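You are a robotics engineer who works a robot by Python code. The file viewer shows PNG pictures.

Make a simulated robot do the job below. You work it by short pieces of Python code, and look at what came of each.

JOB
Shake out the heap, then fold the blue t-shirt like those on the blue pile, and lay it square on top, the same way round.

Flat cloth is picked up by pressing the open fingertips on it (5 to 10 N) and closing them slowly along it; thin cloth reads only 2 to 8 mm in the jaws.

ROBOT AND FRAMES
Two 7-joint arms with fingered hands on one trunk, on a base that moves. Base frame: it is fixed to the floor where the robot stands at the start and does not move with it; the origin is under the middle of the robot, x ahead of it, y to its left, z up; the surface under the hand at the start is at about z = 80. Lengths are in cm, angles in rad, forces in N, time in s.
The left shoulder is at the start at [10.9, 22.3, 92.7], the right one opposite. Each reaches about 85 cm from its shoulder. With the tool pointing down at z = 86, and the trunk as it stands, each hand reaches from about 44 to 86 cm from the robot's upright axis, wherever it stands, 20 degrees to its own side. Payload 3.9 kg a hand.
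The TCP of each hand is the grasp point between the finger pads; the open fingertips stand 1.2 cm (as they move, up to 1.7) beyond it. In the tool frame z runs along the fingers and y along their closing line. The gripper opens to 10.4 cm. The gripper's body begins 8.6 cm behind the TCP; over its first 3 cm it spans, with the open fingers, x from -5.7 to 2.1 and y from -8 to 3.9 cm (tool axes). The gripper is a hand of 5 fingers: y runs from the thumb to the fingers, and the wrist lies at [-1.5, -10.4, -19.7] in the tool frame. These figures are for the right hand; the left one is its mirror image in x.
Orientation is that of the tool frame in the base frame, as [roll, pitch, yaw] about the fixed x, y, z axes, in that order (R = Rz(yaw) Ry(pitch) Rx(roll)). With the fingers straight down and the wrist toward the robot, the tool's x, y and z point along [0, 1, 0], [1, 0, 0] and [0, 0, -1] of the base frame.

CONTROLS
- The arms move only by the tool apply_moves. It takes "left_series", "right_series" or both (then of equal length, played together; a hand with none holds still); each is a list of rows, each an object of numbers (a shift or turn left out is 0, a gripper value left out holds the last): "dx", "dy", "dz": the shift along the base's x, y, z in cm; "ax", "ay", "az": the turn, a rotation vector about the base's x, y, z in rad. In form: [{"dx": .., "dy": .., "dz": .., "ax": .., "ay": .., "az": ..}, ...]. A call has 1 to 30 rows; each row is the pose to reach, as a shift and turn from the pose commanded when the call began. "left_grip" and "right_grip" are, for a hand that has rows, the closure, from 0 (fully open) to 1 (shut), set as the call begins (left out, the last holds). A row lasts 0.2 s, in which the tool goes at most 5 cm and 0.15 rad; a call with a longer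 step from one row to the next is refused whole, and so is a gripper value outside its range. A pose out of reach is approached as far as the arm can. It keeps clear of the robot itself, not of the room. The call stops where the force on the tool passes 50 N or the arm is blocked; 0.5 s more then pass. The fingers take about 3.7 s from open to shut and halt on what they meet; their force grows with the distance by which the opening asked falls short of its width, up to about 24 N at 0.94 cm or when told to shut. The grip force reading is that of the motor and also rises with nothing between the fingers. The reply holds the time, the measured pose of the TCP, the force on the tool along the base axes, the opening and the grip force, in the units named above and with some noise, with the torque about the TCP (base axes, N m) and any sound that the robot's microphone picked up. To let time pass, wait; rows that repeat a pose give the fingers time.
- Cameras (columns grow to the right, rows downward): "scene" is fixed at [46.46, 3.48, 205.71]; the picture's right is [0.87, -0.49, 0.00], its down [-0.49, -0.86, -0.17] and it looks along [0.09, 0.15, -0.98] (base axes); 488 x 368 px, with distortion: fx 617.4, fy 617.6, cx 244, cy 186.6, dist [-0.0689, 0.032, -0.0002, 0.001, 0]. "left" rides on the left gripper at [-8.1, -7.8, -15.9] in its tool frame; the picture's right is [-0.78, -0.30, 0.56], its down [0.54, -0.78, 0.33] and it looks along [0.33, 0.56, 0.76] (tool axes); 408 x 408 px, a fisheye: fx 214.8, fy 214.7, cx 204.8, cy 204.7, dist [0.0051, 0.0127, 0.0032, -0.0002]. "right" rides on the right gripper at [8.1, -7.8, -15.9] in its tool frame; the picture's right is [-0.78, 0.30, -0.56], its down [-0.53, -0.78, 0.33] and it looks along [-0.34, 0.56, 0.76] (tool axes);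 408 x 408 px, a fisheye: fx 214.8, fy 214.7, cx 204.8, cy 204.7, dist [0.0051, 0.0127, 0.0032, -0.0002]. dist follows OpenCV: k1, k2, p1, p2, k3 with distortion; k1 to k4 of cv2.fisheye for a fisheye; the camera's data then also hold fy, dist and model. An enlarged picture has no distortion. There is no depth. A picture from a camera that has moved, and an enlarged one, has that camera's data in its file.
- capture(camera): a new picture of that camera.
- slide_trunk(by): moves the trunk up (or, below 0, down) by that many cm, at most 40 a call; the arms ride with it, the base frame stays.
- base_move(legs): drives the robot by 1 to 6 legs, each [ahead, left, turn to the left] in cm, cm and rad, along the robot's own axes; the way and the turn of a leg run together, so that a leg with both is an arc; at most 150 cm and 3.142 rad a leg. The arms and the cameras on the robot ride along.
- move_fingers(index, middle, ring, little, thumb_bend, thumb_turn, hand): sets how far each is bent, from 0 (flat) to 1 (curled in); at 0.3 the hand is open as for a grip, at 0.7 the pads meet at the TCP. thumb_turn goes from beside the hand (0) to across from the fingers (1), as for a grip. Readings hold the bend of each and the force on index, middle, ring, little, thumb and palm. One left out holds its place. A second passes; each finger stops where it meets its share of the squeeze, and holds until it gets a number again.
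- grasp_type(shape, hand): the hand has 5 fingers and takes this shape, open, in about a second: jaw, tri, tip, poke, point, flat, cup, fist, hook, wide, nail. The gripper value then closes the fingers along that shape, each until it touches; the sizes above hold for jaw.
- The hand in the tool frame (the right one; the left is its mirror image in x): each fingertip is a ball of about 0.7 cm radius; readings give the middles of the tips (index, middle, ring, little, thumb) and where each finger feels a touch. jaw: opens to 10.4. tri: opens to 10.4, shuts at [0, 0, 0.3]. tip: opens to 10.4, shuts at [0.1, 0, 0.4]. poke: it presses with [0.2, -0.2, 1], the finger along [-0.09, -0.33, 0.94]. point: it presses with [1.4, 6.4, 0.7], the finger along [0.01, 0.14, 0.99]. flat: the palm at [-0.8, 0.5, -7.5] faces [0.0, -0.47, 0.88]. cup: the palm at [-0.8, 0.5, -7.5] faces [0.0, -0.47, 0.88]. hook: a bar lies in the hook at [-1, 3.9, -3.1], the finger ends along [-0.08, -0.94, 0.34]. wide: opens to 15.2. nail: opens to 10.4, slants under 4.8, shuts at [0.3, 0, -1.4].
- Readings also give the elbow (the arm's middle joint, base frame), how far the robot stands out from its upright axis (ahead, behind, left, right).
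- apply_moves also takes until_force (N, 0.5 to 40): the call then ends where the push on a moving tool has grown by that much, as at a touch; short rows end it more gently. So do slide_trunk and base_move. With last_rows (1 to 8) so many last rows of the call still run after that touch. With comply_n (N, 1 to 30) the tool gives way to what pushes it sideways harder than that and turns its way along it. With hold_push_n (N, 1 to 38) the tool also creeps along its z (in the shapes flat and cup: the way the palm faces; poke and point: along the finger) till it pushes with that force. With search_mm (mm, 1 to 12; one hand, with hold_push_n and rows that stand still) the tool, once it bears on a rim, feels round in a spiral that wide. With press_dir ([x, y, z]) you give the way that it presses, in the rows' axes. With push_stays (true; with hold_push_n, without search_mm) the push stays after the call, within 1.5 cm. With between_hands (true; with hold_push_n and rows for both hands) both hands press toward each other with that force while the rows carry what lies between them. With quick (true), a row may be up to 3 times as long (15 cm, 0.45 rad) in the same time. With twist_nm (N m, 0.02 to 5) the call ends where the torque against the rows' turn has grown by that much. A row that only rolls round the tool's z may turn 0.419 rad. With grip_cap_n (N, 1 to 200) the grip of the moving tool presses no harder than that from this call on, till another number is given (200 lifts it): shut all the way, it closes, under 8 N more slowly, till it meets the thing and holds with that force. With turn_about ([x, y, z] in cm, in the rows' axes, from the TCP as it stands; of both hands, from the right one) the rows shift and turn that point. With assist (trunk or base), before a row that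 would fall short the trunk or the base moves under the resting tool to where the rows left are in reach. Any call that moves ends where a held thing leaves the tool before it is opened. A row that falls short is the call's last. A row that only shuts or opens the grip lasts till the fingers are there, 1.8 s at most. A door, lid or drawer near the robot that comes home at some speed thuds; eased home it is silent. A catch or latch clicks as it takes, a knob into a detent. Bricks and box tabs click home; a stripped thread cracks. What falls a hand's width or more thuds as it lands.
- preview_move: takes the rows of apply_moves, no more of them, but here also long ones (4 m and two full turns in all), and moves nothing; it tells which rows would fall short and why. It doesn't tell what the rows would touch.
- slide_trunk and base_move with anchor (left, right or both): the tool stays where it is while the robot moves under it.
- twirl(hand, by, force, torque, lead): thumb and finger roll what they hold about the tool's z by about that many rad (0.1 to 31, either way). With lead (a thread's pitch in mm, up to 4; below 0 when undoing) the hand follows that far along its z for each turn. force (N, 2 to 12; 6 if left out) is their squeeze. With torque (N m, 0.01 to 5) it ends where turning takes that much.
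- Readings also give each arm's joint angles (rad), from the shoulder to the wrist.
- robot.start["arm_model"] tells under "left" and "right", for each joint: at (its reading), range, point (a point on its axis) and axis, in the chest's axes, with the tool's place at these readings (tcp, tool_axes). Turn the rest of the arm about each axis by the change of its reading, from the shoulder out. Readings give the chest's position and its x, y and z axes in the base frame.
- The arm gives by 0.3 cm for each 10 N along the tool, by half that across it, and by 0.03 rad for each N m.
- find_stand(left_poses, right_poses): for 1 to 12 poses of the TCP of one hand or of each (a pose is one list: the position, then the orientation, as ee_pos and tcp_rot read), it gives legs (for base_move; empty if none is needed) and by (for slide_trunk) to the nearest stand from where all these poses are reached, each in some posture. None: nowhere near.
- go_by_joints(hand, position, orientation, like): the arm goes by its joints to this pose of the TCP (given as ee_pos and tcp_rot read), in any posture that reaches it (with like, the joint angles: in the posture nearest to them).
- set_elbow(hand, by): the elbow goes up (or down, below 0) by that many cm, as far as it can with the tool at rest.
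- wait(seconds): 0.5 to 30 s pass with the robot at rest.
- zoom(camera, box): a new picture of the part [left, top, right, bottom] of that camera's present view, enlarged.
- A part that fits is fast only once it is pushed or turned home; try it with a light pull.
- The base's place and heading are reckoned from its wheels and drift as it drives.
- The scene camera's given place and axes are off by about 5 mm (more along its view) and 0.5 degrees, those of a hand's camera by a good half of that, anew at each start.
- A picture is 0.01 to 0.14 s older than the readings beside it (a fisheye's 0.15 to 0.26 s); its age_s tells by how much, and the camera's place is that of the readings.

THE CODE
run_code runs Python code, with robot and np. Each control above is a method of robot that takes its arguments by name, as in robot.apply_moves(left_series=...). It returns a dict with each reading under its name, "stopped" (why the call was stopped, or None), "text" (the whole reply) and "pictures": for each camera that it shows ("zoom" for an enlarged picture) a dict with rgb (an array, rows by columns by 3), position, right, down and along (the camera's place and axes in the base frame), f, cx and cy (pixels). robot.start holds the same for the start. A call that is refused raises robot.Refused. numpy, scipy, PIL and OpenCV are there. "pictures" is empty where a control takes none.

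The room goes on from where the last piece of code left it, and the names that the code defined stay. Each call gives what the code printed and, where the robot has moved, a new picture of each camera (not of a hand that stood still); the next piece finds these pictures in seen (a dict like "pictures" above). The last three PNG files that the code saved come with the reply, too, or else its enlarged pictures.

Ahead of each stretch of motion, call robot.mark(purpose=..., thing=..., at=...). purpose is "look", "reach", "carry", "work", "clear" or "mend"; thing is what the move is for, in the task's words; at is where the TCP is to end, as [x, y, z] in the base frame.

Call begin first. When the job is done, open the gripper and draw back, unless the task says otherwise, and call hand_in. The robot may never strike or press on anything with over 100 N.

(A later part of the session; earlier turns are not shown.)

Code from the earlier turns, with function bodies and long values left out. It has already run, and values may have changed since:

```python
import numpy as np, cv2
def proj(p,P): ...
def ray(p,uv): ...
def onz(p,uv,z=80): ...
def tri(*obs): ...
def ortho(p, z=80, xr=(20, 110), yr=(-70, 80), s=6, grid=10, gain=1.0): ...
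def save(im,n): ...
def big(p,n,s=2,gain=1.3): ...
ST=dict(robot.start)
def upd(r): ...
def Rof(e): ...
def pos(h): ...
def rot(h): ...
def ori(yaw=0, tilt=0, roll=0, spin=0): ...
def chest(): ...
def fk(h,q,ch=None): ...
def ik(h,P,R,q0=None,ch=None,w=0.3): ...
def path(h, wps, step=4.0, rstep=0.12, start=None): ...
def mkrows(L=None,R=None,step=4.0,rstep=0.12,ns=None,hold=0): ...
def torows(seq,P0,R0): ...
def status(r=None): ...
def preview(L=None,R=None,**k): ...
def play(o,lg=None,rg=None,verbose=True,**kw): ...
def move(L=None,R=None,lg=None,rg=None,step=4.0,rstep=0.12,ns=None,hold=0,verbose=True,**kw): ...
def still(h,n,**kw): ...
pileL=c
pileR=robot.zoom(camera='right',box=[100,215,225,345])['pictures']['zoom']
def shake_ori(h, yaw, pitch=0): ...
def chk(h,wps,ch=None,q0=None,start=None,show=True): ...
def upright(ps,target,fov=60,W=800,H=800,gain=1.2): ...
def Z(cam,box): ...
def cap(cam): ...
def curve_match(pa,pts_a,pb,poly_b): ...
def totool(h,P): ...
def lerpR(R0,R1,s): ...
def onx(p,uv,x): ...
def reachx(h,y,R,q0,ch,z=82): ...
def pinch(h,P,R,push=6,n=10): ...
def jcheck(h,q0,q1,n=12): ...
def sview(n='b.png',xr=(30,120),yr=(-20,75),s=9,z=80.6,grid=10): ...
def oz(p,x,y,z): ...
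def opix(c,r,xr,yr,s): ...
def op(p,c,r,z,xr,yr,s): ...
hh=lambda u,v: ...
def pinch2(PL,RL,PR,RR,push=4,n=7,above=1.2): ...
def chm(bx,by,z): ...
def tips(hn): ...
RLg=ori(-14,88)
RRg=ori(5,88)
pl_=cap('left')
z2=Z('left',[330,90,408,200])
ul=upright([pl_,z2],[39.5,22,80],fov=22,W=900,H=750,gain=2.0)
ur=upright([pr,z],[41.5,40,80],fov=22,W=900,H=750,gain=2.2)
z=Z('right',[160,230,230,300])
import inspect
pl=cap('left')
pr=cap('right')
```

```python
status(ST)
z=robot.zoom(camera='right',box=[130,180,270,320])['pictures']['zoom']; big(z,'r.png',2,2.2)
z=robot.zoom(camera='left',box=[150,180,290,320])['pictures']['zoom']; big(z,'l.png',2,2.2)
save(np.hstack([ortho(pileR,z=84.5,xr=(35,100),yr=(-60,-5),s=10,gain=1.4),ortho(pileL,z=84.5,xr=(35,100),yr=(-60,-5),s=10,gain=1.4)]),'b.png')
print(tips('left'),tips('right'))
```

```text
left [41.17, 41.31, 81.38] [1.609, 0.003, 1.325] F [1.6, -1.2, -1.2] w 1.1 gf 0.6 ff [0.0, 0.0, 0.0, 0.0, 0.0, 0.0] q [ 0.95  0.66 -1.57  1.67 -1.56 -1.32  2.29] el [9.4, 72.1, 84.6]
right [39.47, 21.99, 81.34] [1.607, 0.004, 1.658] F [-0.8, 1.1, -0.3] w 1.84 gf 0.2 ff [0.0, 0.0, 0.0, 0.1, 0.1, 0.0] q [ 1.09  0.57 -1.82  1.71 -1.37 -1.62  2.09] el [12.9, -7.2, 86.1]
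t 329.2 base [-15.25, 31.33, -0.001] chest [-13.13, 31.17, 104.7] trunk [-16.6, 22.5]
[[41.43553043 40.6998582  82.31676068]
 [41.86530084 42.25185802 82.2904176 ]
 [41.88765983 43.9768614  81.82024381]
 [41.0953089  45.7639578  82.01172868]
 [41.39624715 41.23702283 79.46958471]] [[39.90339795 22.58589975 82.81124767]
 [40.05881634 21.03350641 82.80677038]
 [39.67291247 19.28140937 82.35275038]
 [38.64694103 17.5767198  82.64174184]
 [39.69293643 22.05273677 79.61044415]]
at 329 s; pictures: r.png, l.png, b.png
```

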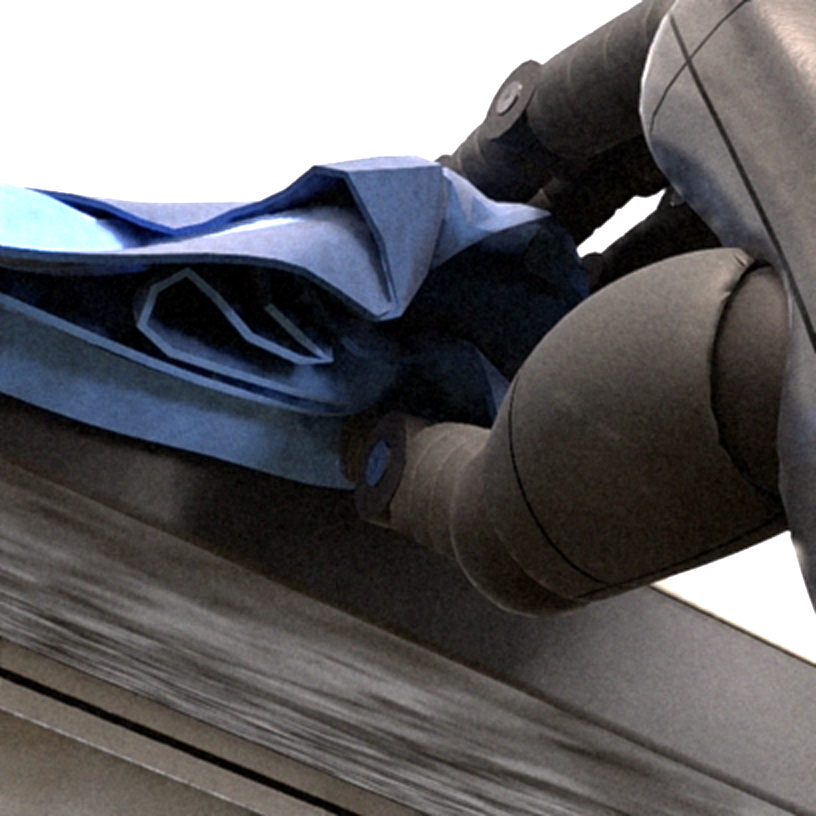

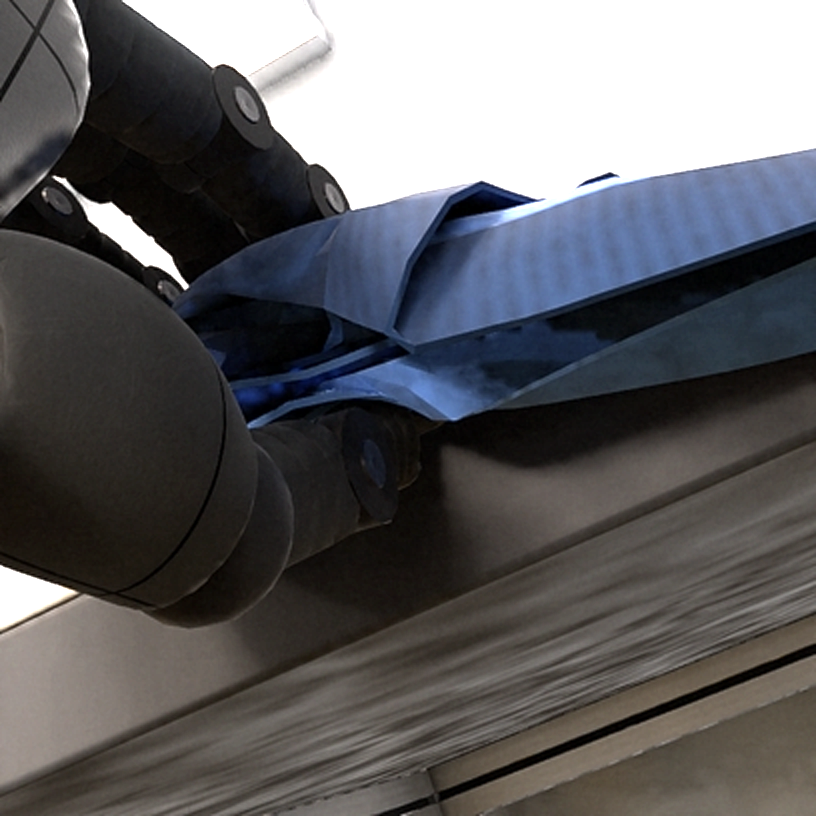

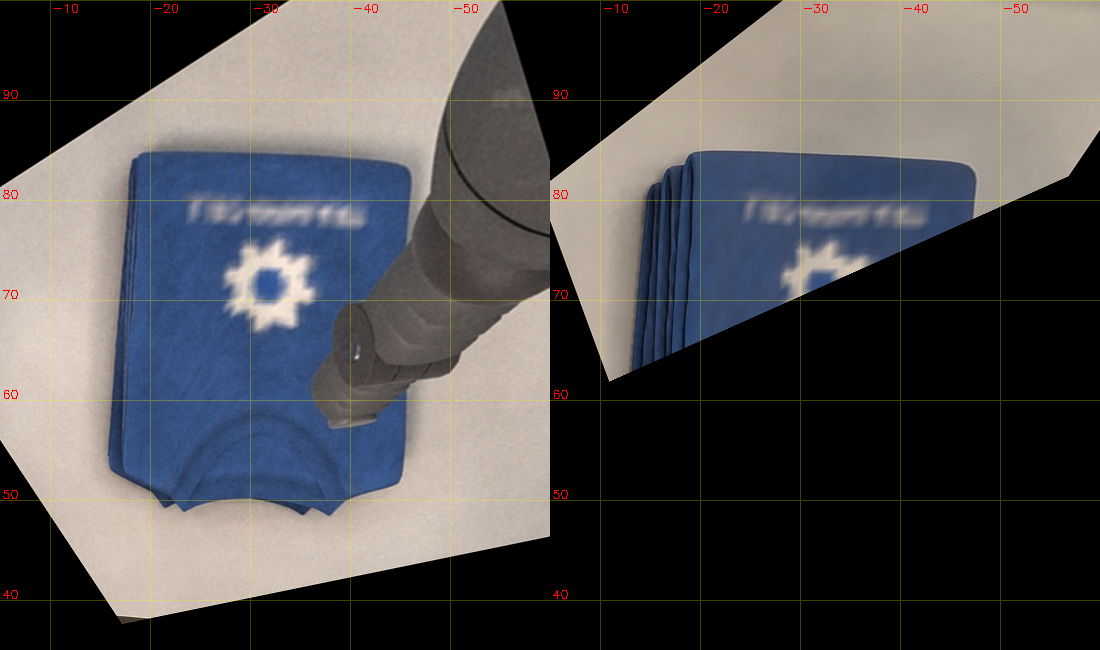

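```python
robot.mark(purpose='reach',thing='folded blue t-shirt',at=[40.3,31.6,81.4])
r=still('both',5,left_grip=1.0,right_grip=1.0)
u=np.array([np.cos(np.radians(-5)),np.sin(np.radians(-5)),0])
PL0=pos('left').copy(); PR0=pos('right').copy()
def lw(d,z,t,yl=-14,yr=5):
    return (PL0+u*d+[0,0,z],ori(yl,t)),(PR0+u*d+[0,0,z],ori(yr,t))
W=[lw(0,4,85),lw(4,12,72),lw(12,23,55),lw(22,33,40),lw(25,38,35)]
chk('left',[w[0] for w in W]); chk('right',[w[1] for w in W])
z=robot.zoom(camera='right',box=[130,180,270,320])['pictures']['zoom']; big(z,'r.png',2,2.2)
z=robot.zoom(camera='left',box=[150,180,290,320])['pictures']['zoom']; big(z,'l.png',2,2.2)
```

```text
left [41.17, 41.32, 81.39] [1.607, 0.003, 1.325] F [1.7, -1.3, -0.8] w 0.0 gf 23.9 ff [0.1, 0.0, 0.0, 0.0, 0.1, 0.1] q [ 0.95  0.66 -1.57  1.67 -1.56 -1.32  2.29] el [9.4, 72.1, 84.6]
right [39.47, 22.0, 81.36] [1.606, 0.004, 1.66] F [-0.5, 1.0, 0.3] w 0.51 gf 23.6 ff [0.0, 0.0, 0.1, 0.0, 0.1, 0.0] q [ 1.09  0.57 -1.82  1.71 -1.37 -1.62  2.09] el [12.9, -7.2, 86.1]
t 331.1 base [-15.25, 31.33, -0.001] chest [-13.14, 31.17, 104.7] trunk [-16.6, 22.5]
left 0 q [ 1.    0.73 -1.53  1.82 -1.43 -1.24  2.18] err 0.0 0.0 elbow [ 9. 74. 87.] wrist [22. 48. 77.]
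left 1 q [ 1.24  0.79 -1.44  2.01 -0.86 -1.03  1.86] err 0.0 0.0 elbow [12. 75. 92.] wrist [24. 48. 90.]
left 2 q [ 1.73  0.7  -1.45  1.81  0.06 -0.86  1.45] err 0.0 0.0 elbow [ 17.  73. 104.] wrist [ 32.  47. 107.]
left 3 q [ 2.05  0.37 -1.49  1.05  0.98 -0.7   0.73] err 0.0 0.0 elbow [ 20.  63. 113.] wrist [ 43.  46. 123.]
left 4 q [ 2.13  0.05 -1.31  0.38  1.31 -0.77  0.14] err 0.0 0.0 elbow [ 21.  53. 117.] wrist [ 47.  45. 130.]
right 0 q [ 1.16  0.62 -1.78  1.87 -1.27 -1.56  1.99] err 0.0 0.0 elbow [13. -9. 88.] wrist [19. 19. 77.]
right 1 q [ 1.37  0.7  -1.64  2.07 -0.77 -1.38  1.78] err 0.0 0.0 elbow [ 15. -11.  94.] wrist [22. 18. 90.]
right 2 q [ 1.75  0.67 -1.46  1.9   0.04 -1.14  1.48] err 0.0 0.0 elbow [ 17. -10. 104.] wrist [ 29.  18. 107.]
right 3 q [ 2.02  0.42 -1.4   1.19  0.74 -0.92  0.92] err 0.0 0.0 elbow [ 20.  -3. 112.] wrist [ 41.  17. 123.]
right 4 q [ 2.11  0.2  -1.33  0.72  0.99 -0.91  0.54] err 0.0 0.0 elbow [ 21.   4. 116.] wrist [ 45.  17. 130.]
at 332 s; pictures: scene, right, left, r.png, l.png
```

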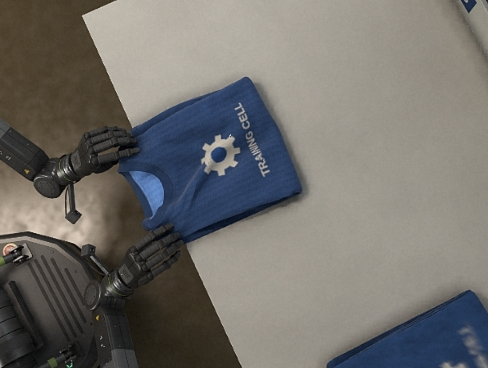

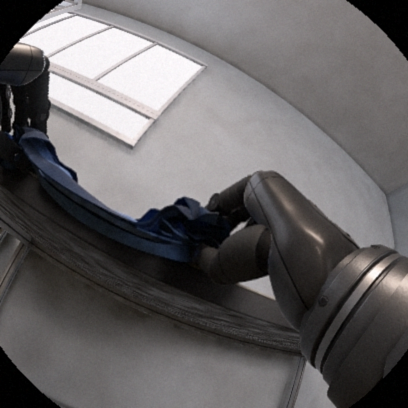

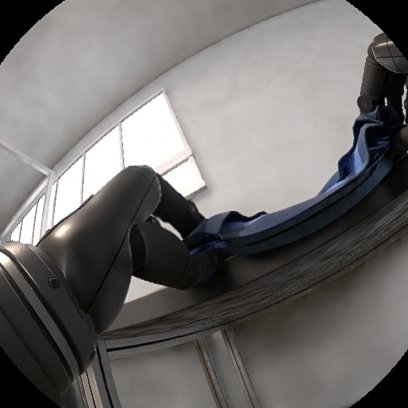

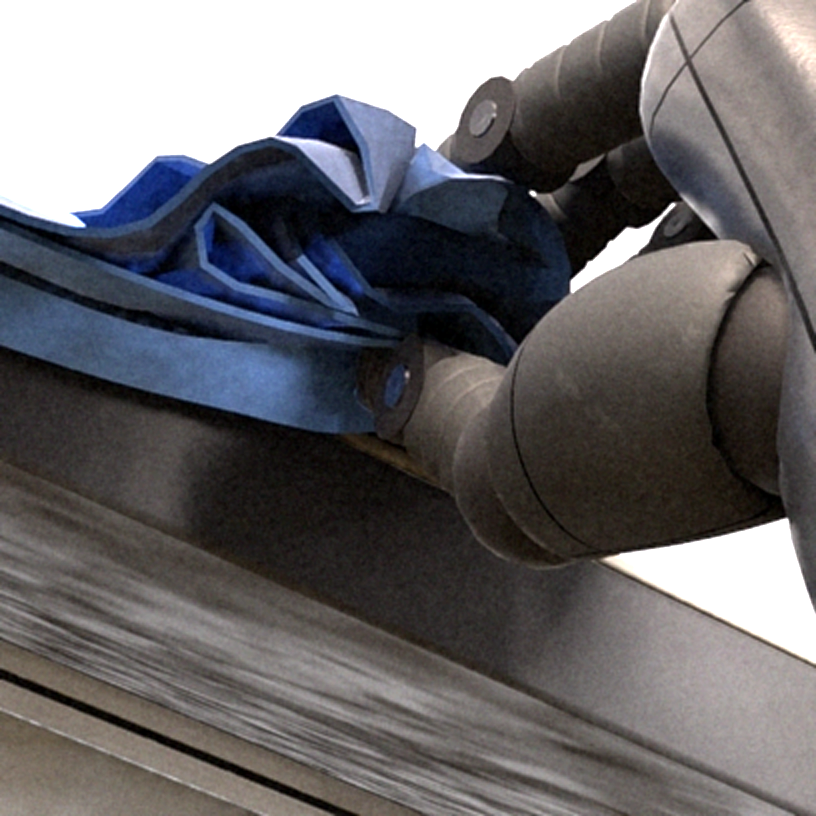

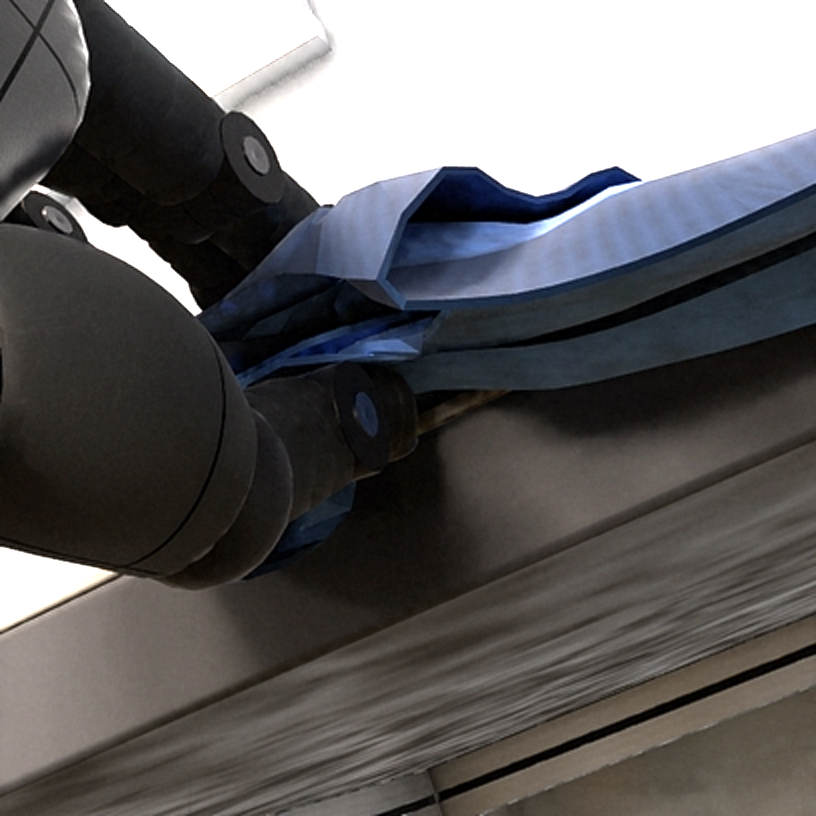

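```python
robot.mark(purpose='carry',thing='folded blue t-shirt',at=[56,-31.8,86.5])
W=[lw(0.3,4,85),lw(1.2,7,81)]
r=move(L=[w[0] for w in W],R=[w[1] for w in W],ns=[4,3])
pl=cap('left'); pr=cap('right')
c=(pos('left')+pos('right'))/2+[3,0,-3]
save(np.vstack([upright(pl,c,fov=60,W=1100,H=550,gain=1.9)['rgb'],upright(pr,c,fov=60,W=1100,H=550,gain=1.9)['rgb']]),'a.png')
sview(xr=(30,80),yr=(5,60),s=14,z=83)
```

```text
left [42.36, 41.25, 88.35] [1.726, -0.005, 1.326] F [1.9, -1.6, -1.4] w 0.0 gf 24.0 ff [0.0, 0.1, 0.0, 0.0, 0.0, 0.0] q [ 1.06  0.76 -1.49  1.93 -1.28 -1.15  2.07] el [10.0, 74.7, 88.2]
right [40.63, 21.89, 88.38] [1.733, -0.002, 1.656] F [-0.3, 1.0, -0.9] w 0.25 gf 23.4 ff [0.0, 0.1, 0.0, 0.1, 0.1, 0.0] q [ 1.22  0.67 -1.72  1.98 -1.13 -1.49  1.9 ] el [13.6, -9.9, 90.0]
t 333.7 base [-15.25, 31.33, -0.001] chest [-13.11, 31.17, 104.71] trunk [-16.6, 22.5]
at 335 s; pictures: scene, right, left, a.png, b.png
```

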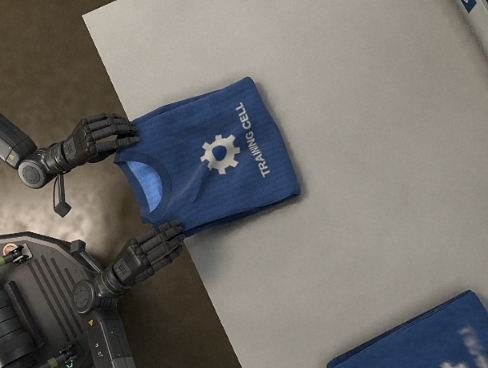

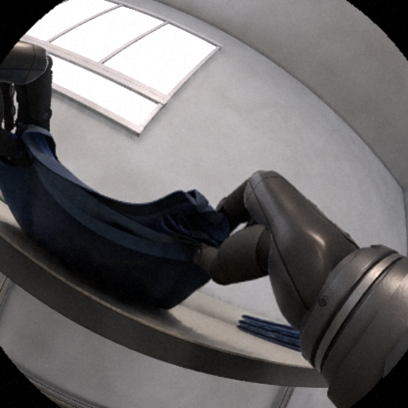

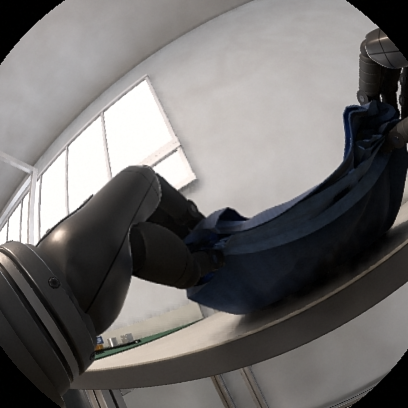

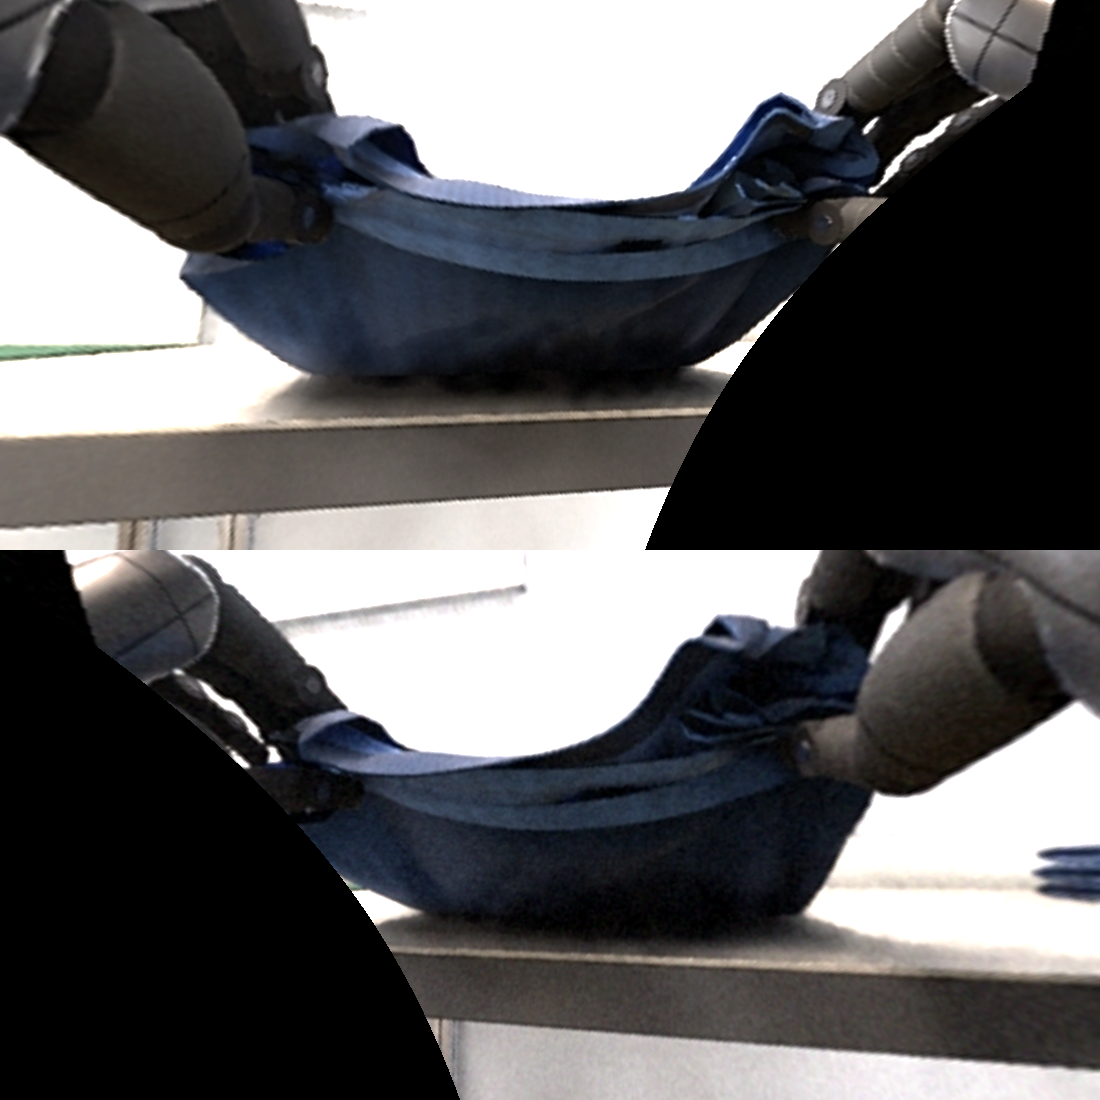

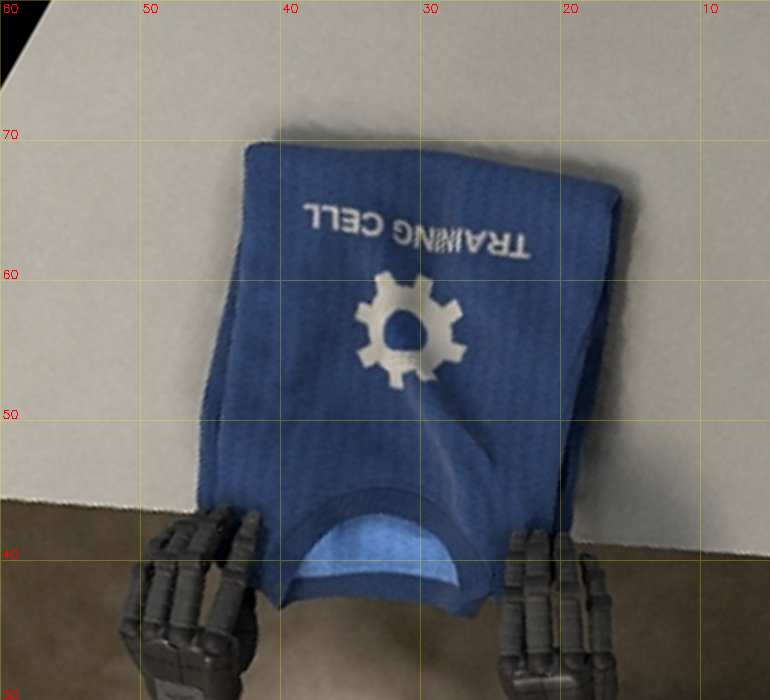

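```python
W=[lw(4,13,72),lw(10,23,58),lw(18,31,48),lw(21,37,44)]
r=move(L=[w[0] for w in W],R=[w[1] for w in W],ns=[3,5,5,4])
robot.wait(seconds=0.5)
pl=cap('left'); pr=cap('right')
c=(pos('left')+pos('right'))/2+[3,0,-15]
save(np.hstack([upright(pl,c,fov=90,W=700,H=800,gain=1.6)['rgb'],upright(pr,c,fov=90,W=700,H=800,gain=1.6)['rgb']]),'a.png')
z=Z('scene',[130,20,400,260]); big(z,'b.png',2,1.2)
```

```text
left [62.11, 39.49, 118.41] [2.368, 0.001, 1.329] F [0.4, -1.2, -1.3] w 0.0 gf 23.2 ff [0.0, 0.1, 0.0, 0.1, 0.0, 0.0] q [ 2.1   0.4  -1.48  1.11  0.92 -0.71  0.8 ] el [19.6, 64.3, 114.9]
right [60.37, 20.17, 118.34] [2.363, -0.001, 1.659] F [-0.1, 0.4, -0.9] w 0.23 gf 23.9 ff [0.0, 0.0, 0.1, 0.0, 0.0, 0.0] q [ 2.07  0.44 -1.4   1.26  0.7  -0.93  0.96] el [19.4, -3.5, 113.9]
t 339.8 base [-15.25, 31.33, -0.001] chest [-12.94, 31.15, 104.7] trunk [-16.6, 22.5]
at 341 s; pictures: scene, right, left, a.png, b.png
```

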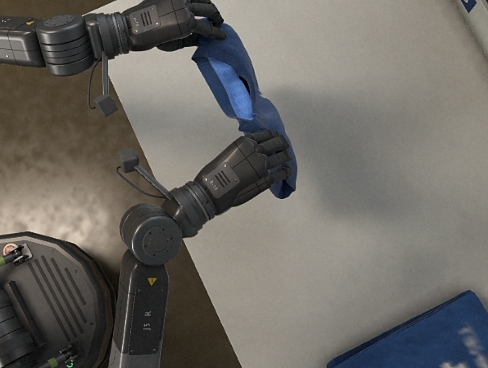

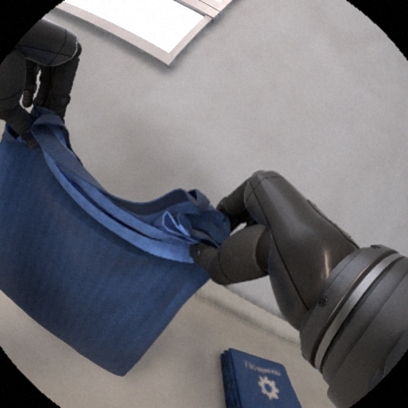

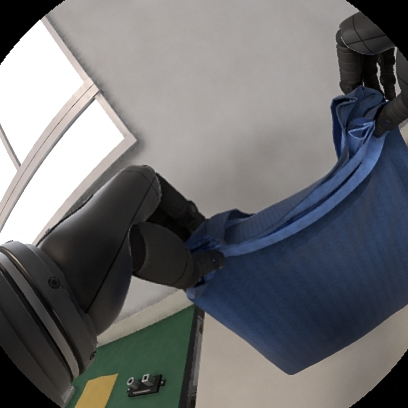

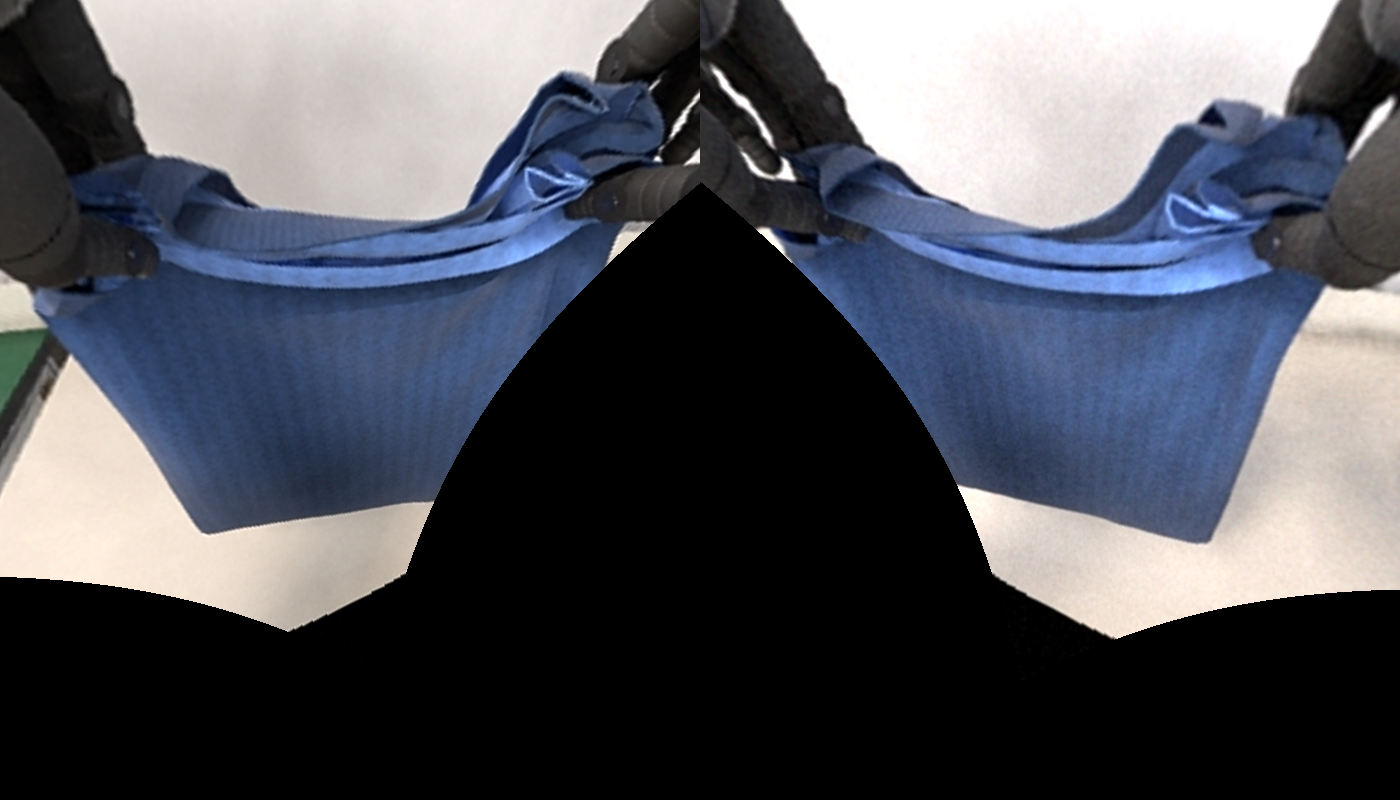

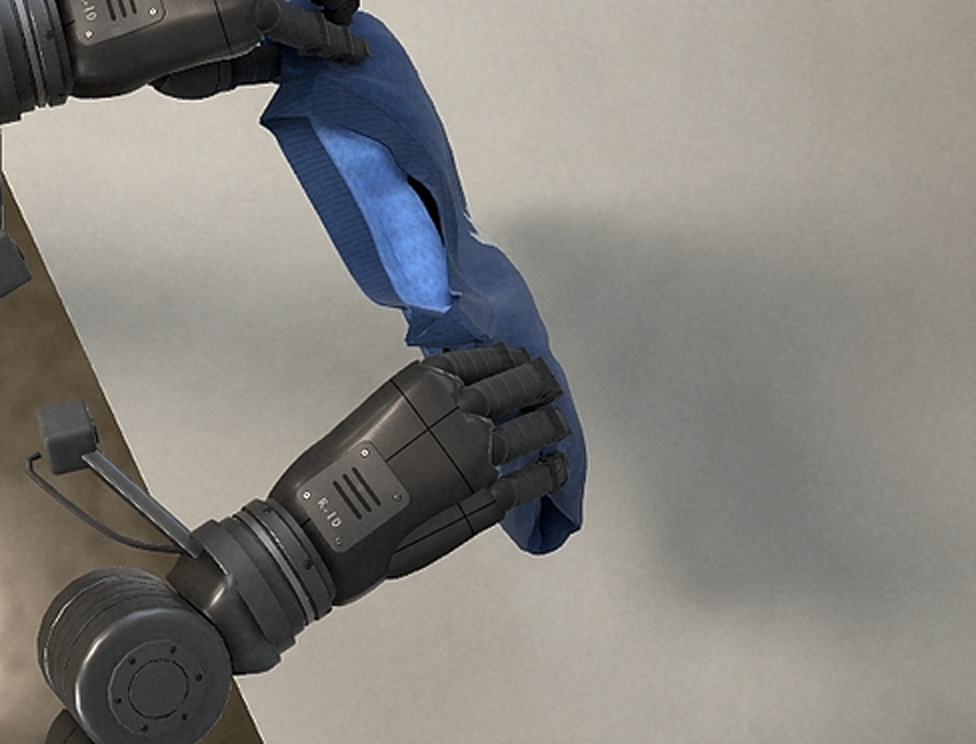

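```python
pl=cap('left'); pr=cap('right'); ps=cap('scene')
zr=Z('right',[80,310,180,405]); zl=Z('left',[240,310,340,405])
save(np.hstack([np.clip(zl['rgb']*1.3,0,255).astype(np.uint8),np.clip(zr['rgb']*1.3,0,255).astype(np.uint8)]),'a.png'); print(zl['rgb'].shape)
big(pr,'r.png',2.5,1.2)
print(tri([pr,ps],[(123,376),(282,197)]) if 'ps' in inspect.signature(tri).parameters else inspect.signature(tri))
for z in (86,88,89,90,92): print(z,onz(pl,(290,374),z),onz(pr,(123,376),z),onz(ps,(282,197),z))
```

```text
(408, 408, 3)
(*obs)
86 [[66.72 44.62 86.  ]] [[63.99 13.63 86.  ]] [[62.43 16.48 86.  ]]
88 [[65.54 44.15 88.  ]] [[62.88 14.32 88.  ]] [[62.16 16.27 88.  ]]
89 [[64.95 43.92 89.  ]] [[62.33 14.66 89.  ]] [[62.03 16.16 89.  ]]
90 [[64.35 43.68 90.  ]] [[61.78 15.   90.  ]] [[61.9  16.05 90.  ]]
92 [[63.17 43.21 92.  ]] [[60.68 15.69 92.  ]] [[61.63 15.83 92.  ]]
at 341 s; pictures: a.png, r.png
```

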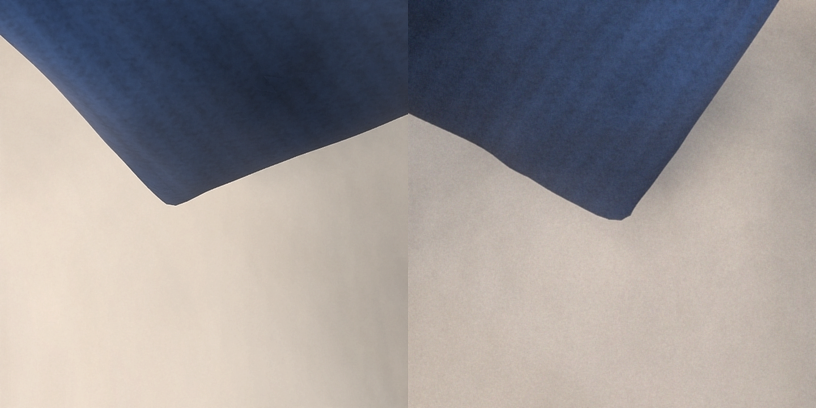

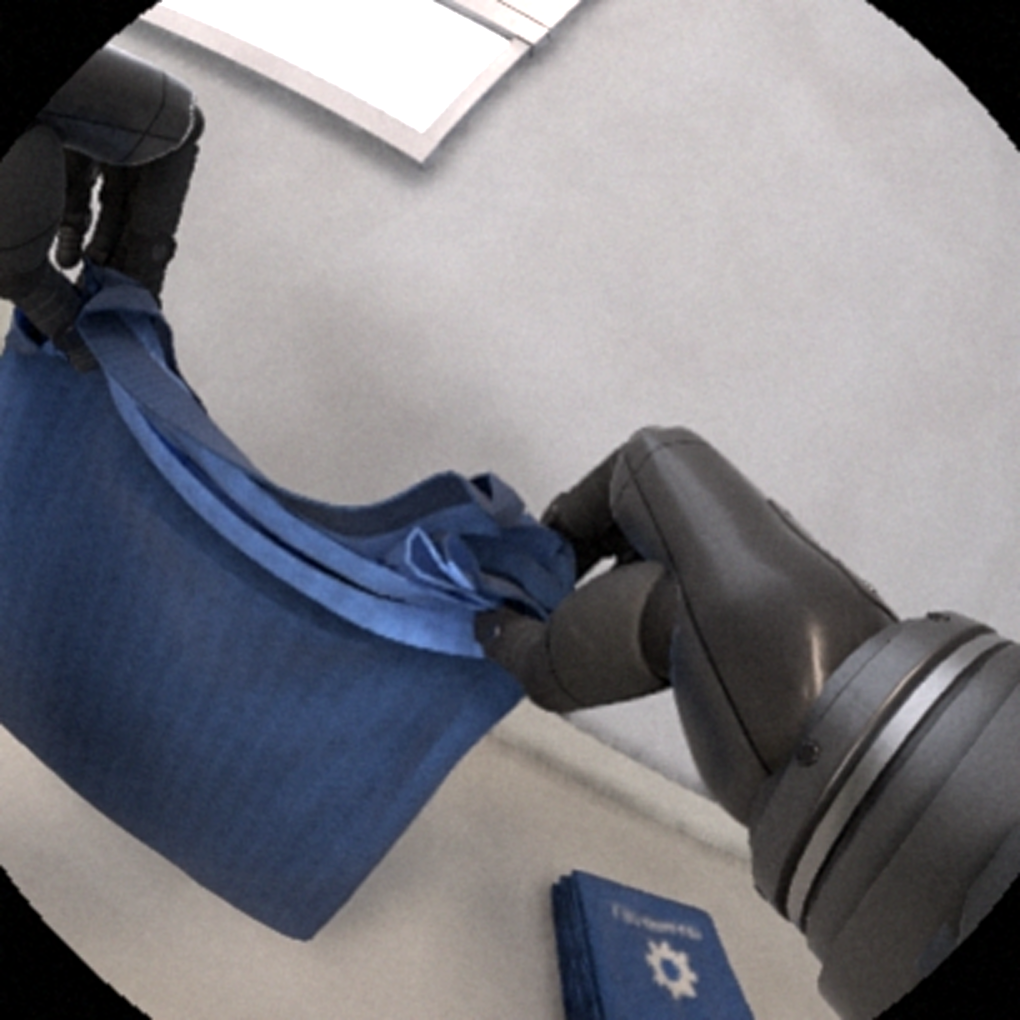

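```python
print(ST['stands out'])
sp=robot.start['pictures']
save(np.hstack([cv2.resize(np.clip(p['rgb']*1.3,0,255).astype(np.uint8),(700,700)) for p in (sp['right'],pileR)]),'a.png')
# pile corners from the right camera now
zr=Z('right',[205,330,315,408]); big(zr,'b.png',2,1.3)
save(ortho(pr,z=84.5,xr=(50,100),yr=(-55,-5),s=12,gain=1.3),'c.png')
for bx in (0,2,4):
    ch=(np.array(ST['chest position'])+[bx+15.25,-31-31.33,0],np.array(ST['chest axes']).T if False else None)
print(ST['chest axes'],ST['chest position'])
```

```text
[80.0, 43.0, 40.0, 42.0]
[[0.983, 0.0003, -0.1837], [-0.0003, 1.0, 0.0], [0.1837, 0.0, 0.983]] [-12.94, 31.15, 104.7]
at 341 s; pictures: a.png, b.png, c.png
```

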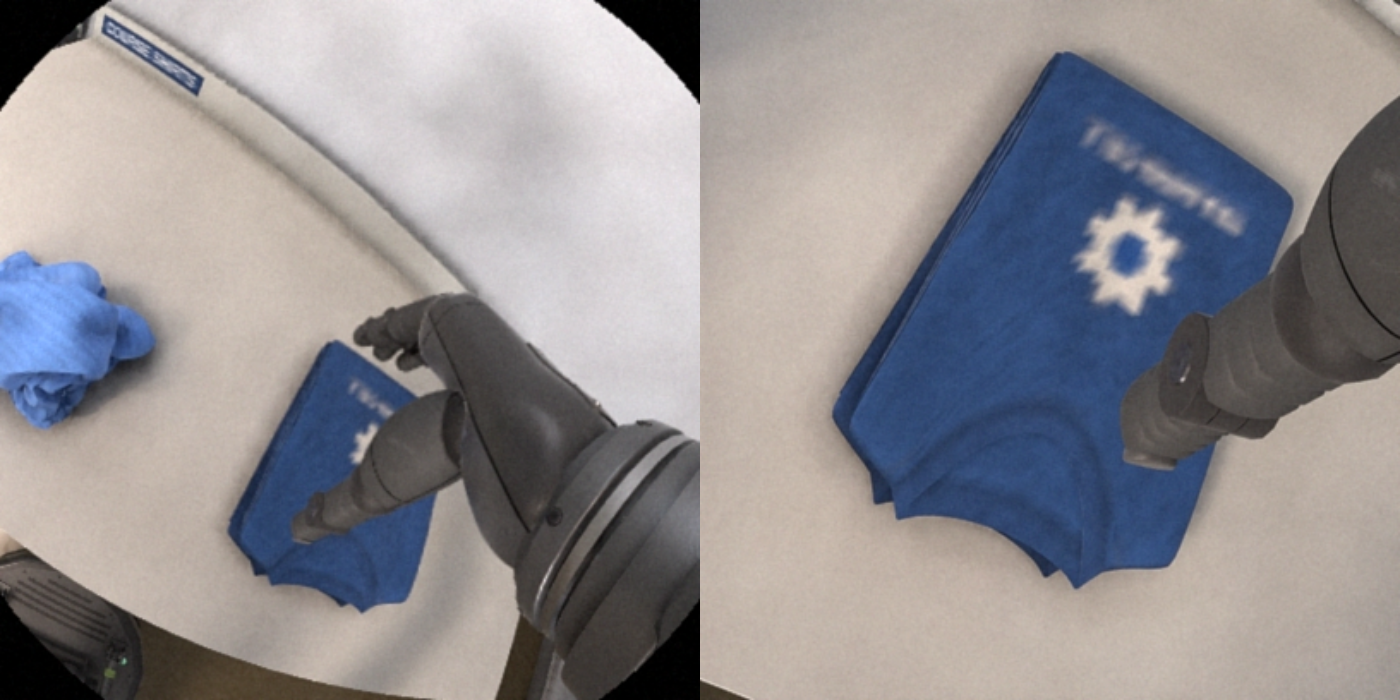

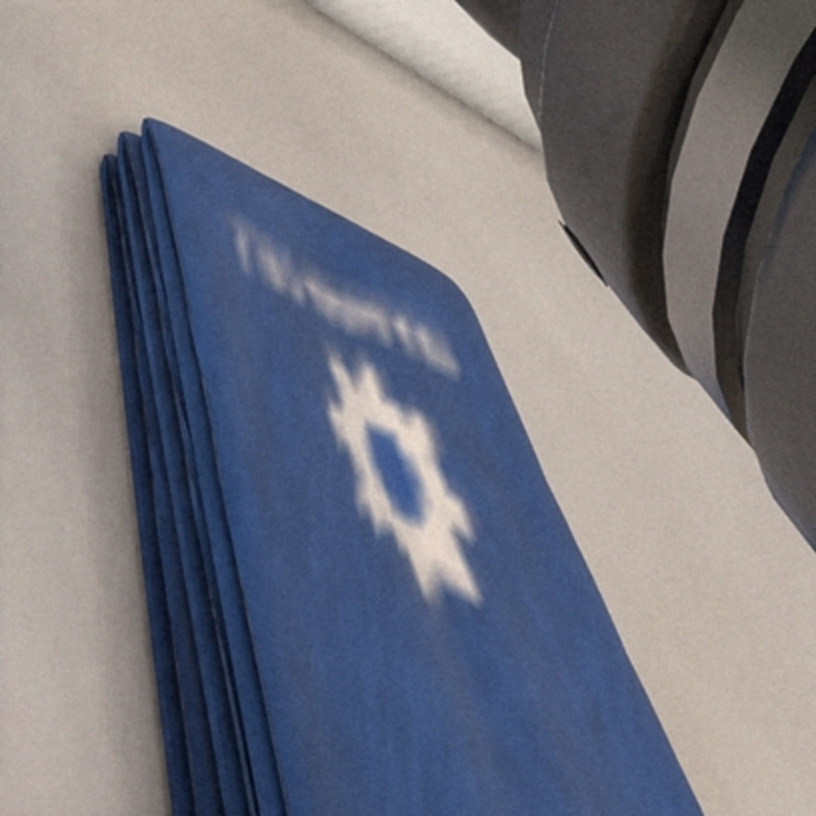

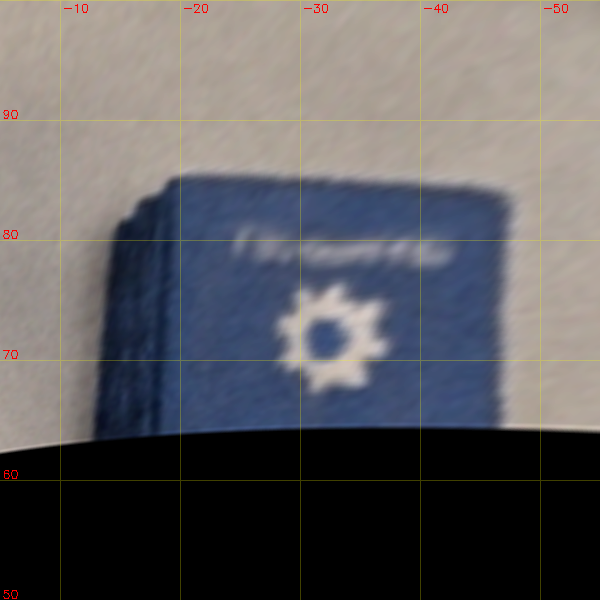

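```python
pics={k:v for k,v in globals().items() if isinstance(v,dict) and 'rgb' in v and 'position' in v}
for k,v in pics.items(): print(k,np.round(v['position'],0),np.round(v['along'],2),v['rgb'].shape,round(v['f']))
a=upright(sp['right'],[45,-60,60],fov=80,W=800,H=800,gain=1.5)
save(a['rgb'],'a.png')
save(ortho(sp['right'],z=0,xr=(-40,160),yr=(-160,40),s=4,grid=20,gain=1.6),'b.png')
save(ortho(sp['right'],z=80,xr=(0,140),yr=(-100,20),s=6,grid=10,gain=1.4),'c.png')
```

```text
z1 [ 49. -27. 115.] [ 0.34  0.88 -0.34] (408, 408, 3) 350
z2 [24. 37. 74.] [0.84 0.14 0.53] (408, 408, 3) 457
z3 [ 51. -15. 117.] [ 0.3   0.9  -0.33] (408, 408, 3) 1092
z4 [ 44. -26. 114.] [ 0.76  0.55 -0.33] (408, 408, 3) 711
z5 [ 44. -26. 114.] [ 0.76  0.55 -0.33] (408, 408, 3) 609
zl [ 44.  36. 124.] [ 0.98  0.1  -0.16] (408, 408, 3) 383
zl2 [ 38.  27. 120.] [ 0.55  0.33 -0.76] (408, 408, 3) 485
zs [ 46.   3. 206.] [ 0.09  0.15 -0.98] (372, 488, 3) 1698
b [ 46.   3. 206.] [ 0.09  0.15 -0.98] (372, 488, 3) 3518
pileL [ 49.  21. 123.] [ 0.89  0.03 -0.45] (408, 408, 3) 483
pileR [ 53.  -3. 158.] [ 0.56 -0.34 -0.76] (408, 408, 3) 516
pr [ 43.  27. 124.] [ 0.96 -0.25 -0.15] (408, 408, 3) 215
u2 [ 44. -26. 114.] [ 0.34  0.91 -0.25] (900, 900, 3) 1236
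b2 [ 46.   3. 206.] [ 0.09  0.15 -0.98] (372, 488, 3) 2054
u_prev [ 49. -27. 115.] [ 0.12  0.99 -0.03] (1000, 700, 3) 596
u3 [ 51. -15. 117.] [ 0.12  0.95 -0.29] (900, 900, 3) 1949
pl [ 44.  36. 124.] [ 0.98  0.1  -0.16] (408, 408, 3) 215
pl_ [24. 37. 74.] [0.84 0.14 0.53] (408, 408, 3) 215
ul [24. 37. 74.] [ 0.7  -0.67  0.25] (750, 900, 3) 1929
ur [23. 29. 74.] [0.83 0.5  0.26] (750, 900, 3) 1929
ps [ 46.   3. 206.] [ 0.09  0.15 -0.98] (368, 488, 3) 617
zr [ 43.  27. 124.] [ 0.96 -0.25 -0.15] (408, 408, 3) 465
zl_ [91. 31. 97.] [ 0.63  0.17 -0.76] (408, 408, 3) 544
R0 [ 53.  -3. 128.] [ 0.55 -0.34 -0.76] (408, 408, 3) 215
ur2 [ 38.   8. 104.] [ 0.15  0.33 -0.93] (800, 900, 3) 2269
zr_ [91. 22. 97.] [ 0.62 -0.2  -0.76] (408, 408, 3) 541
at 341 s; pictures: a.png, b.png, c.png
```

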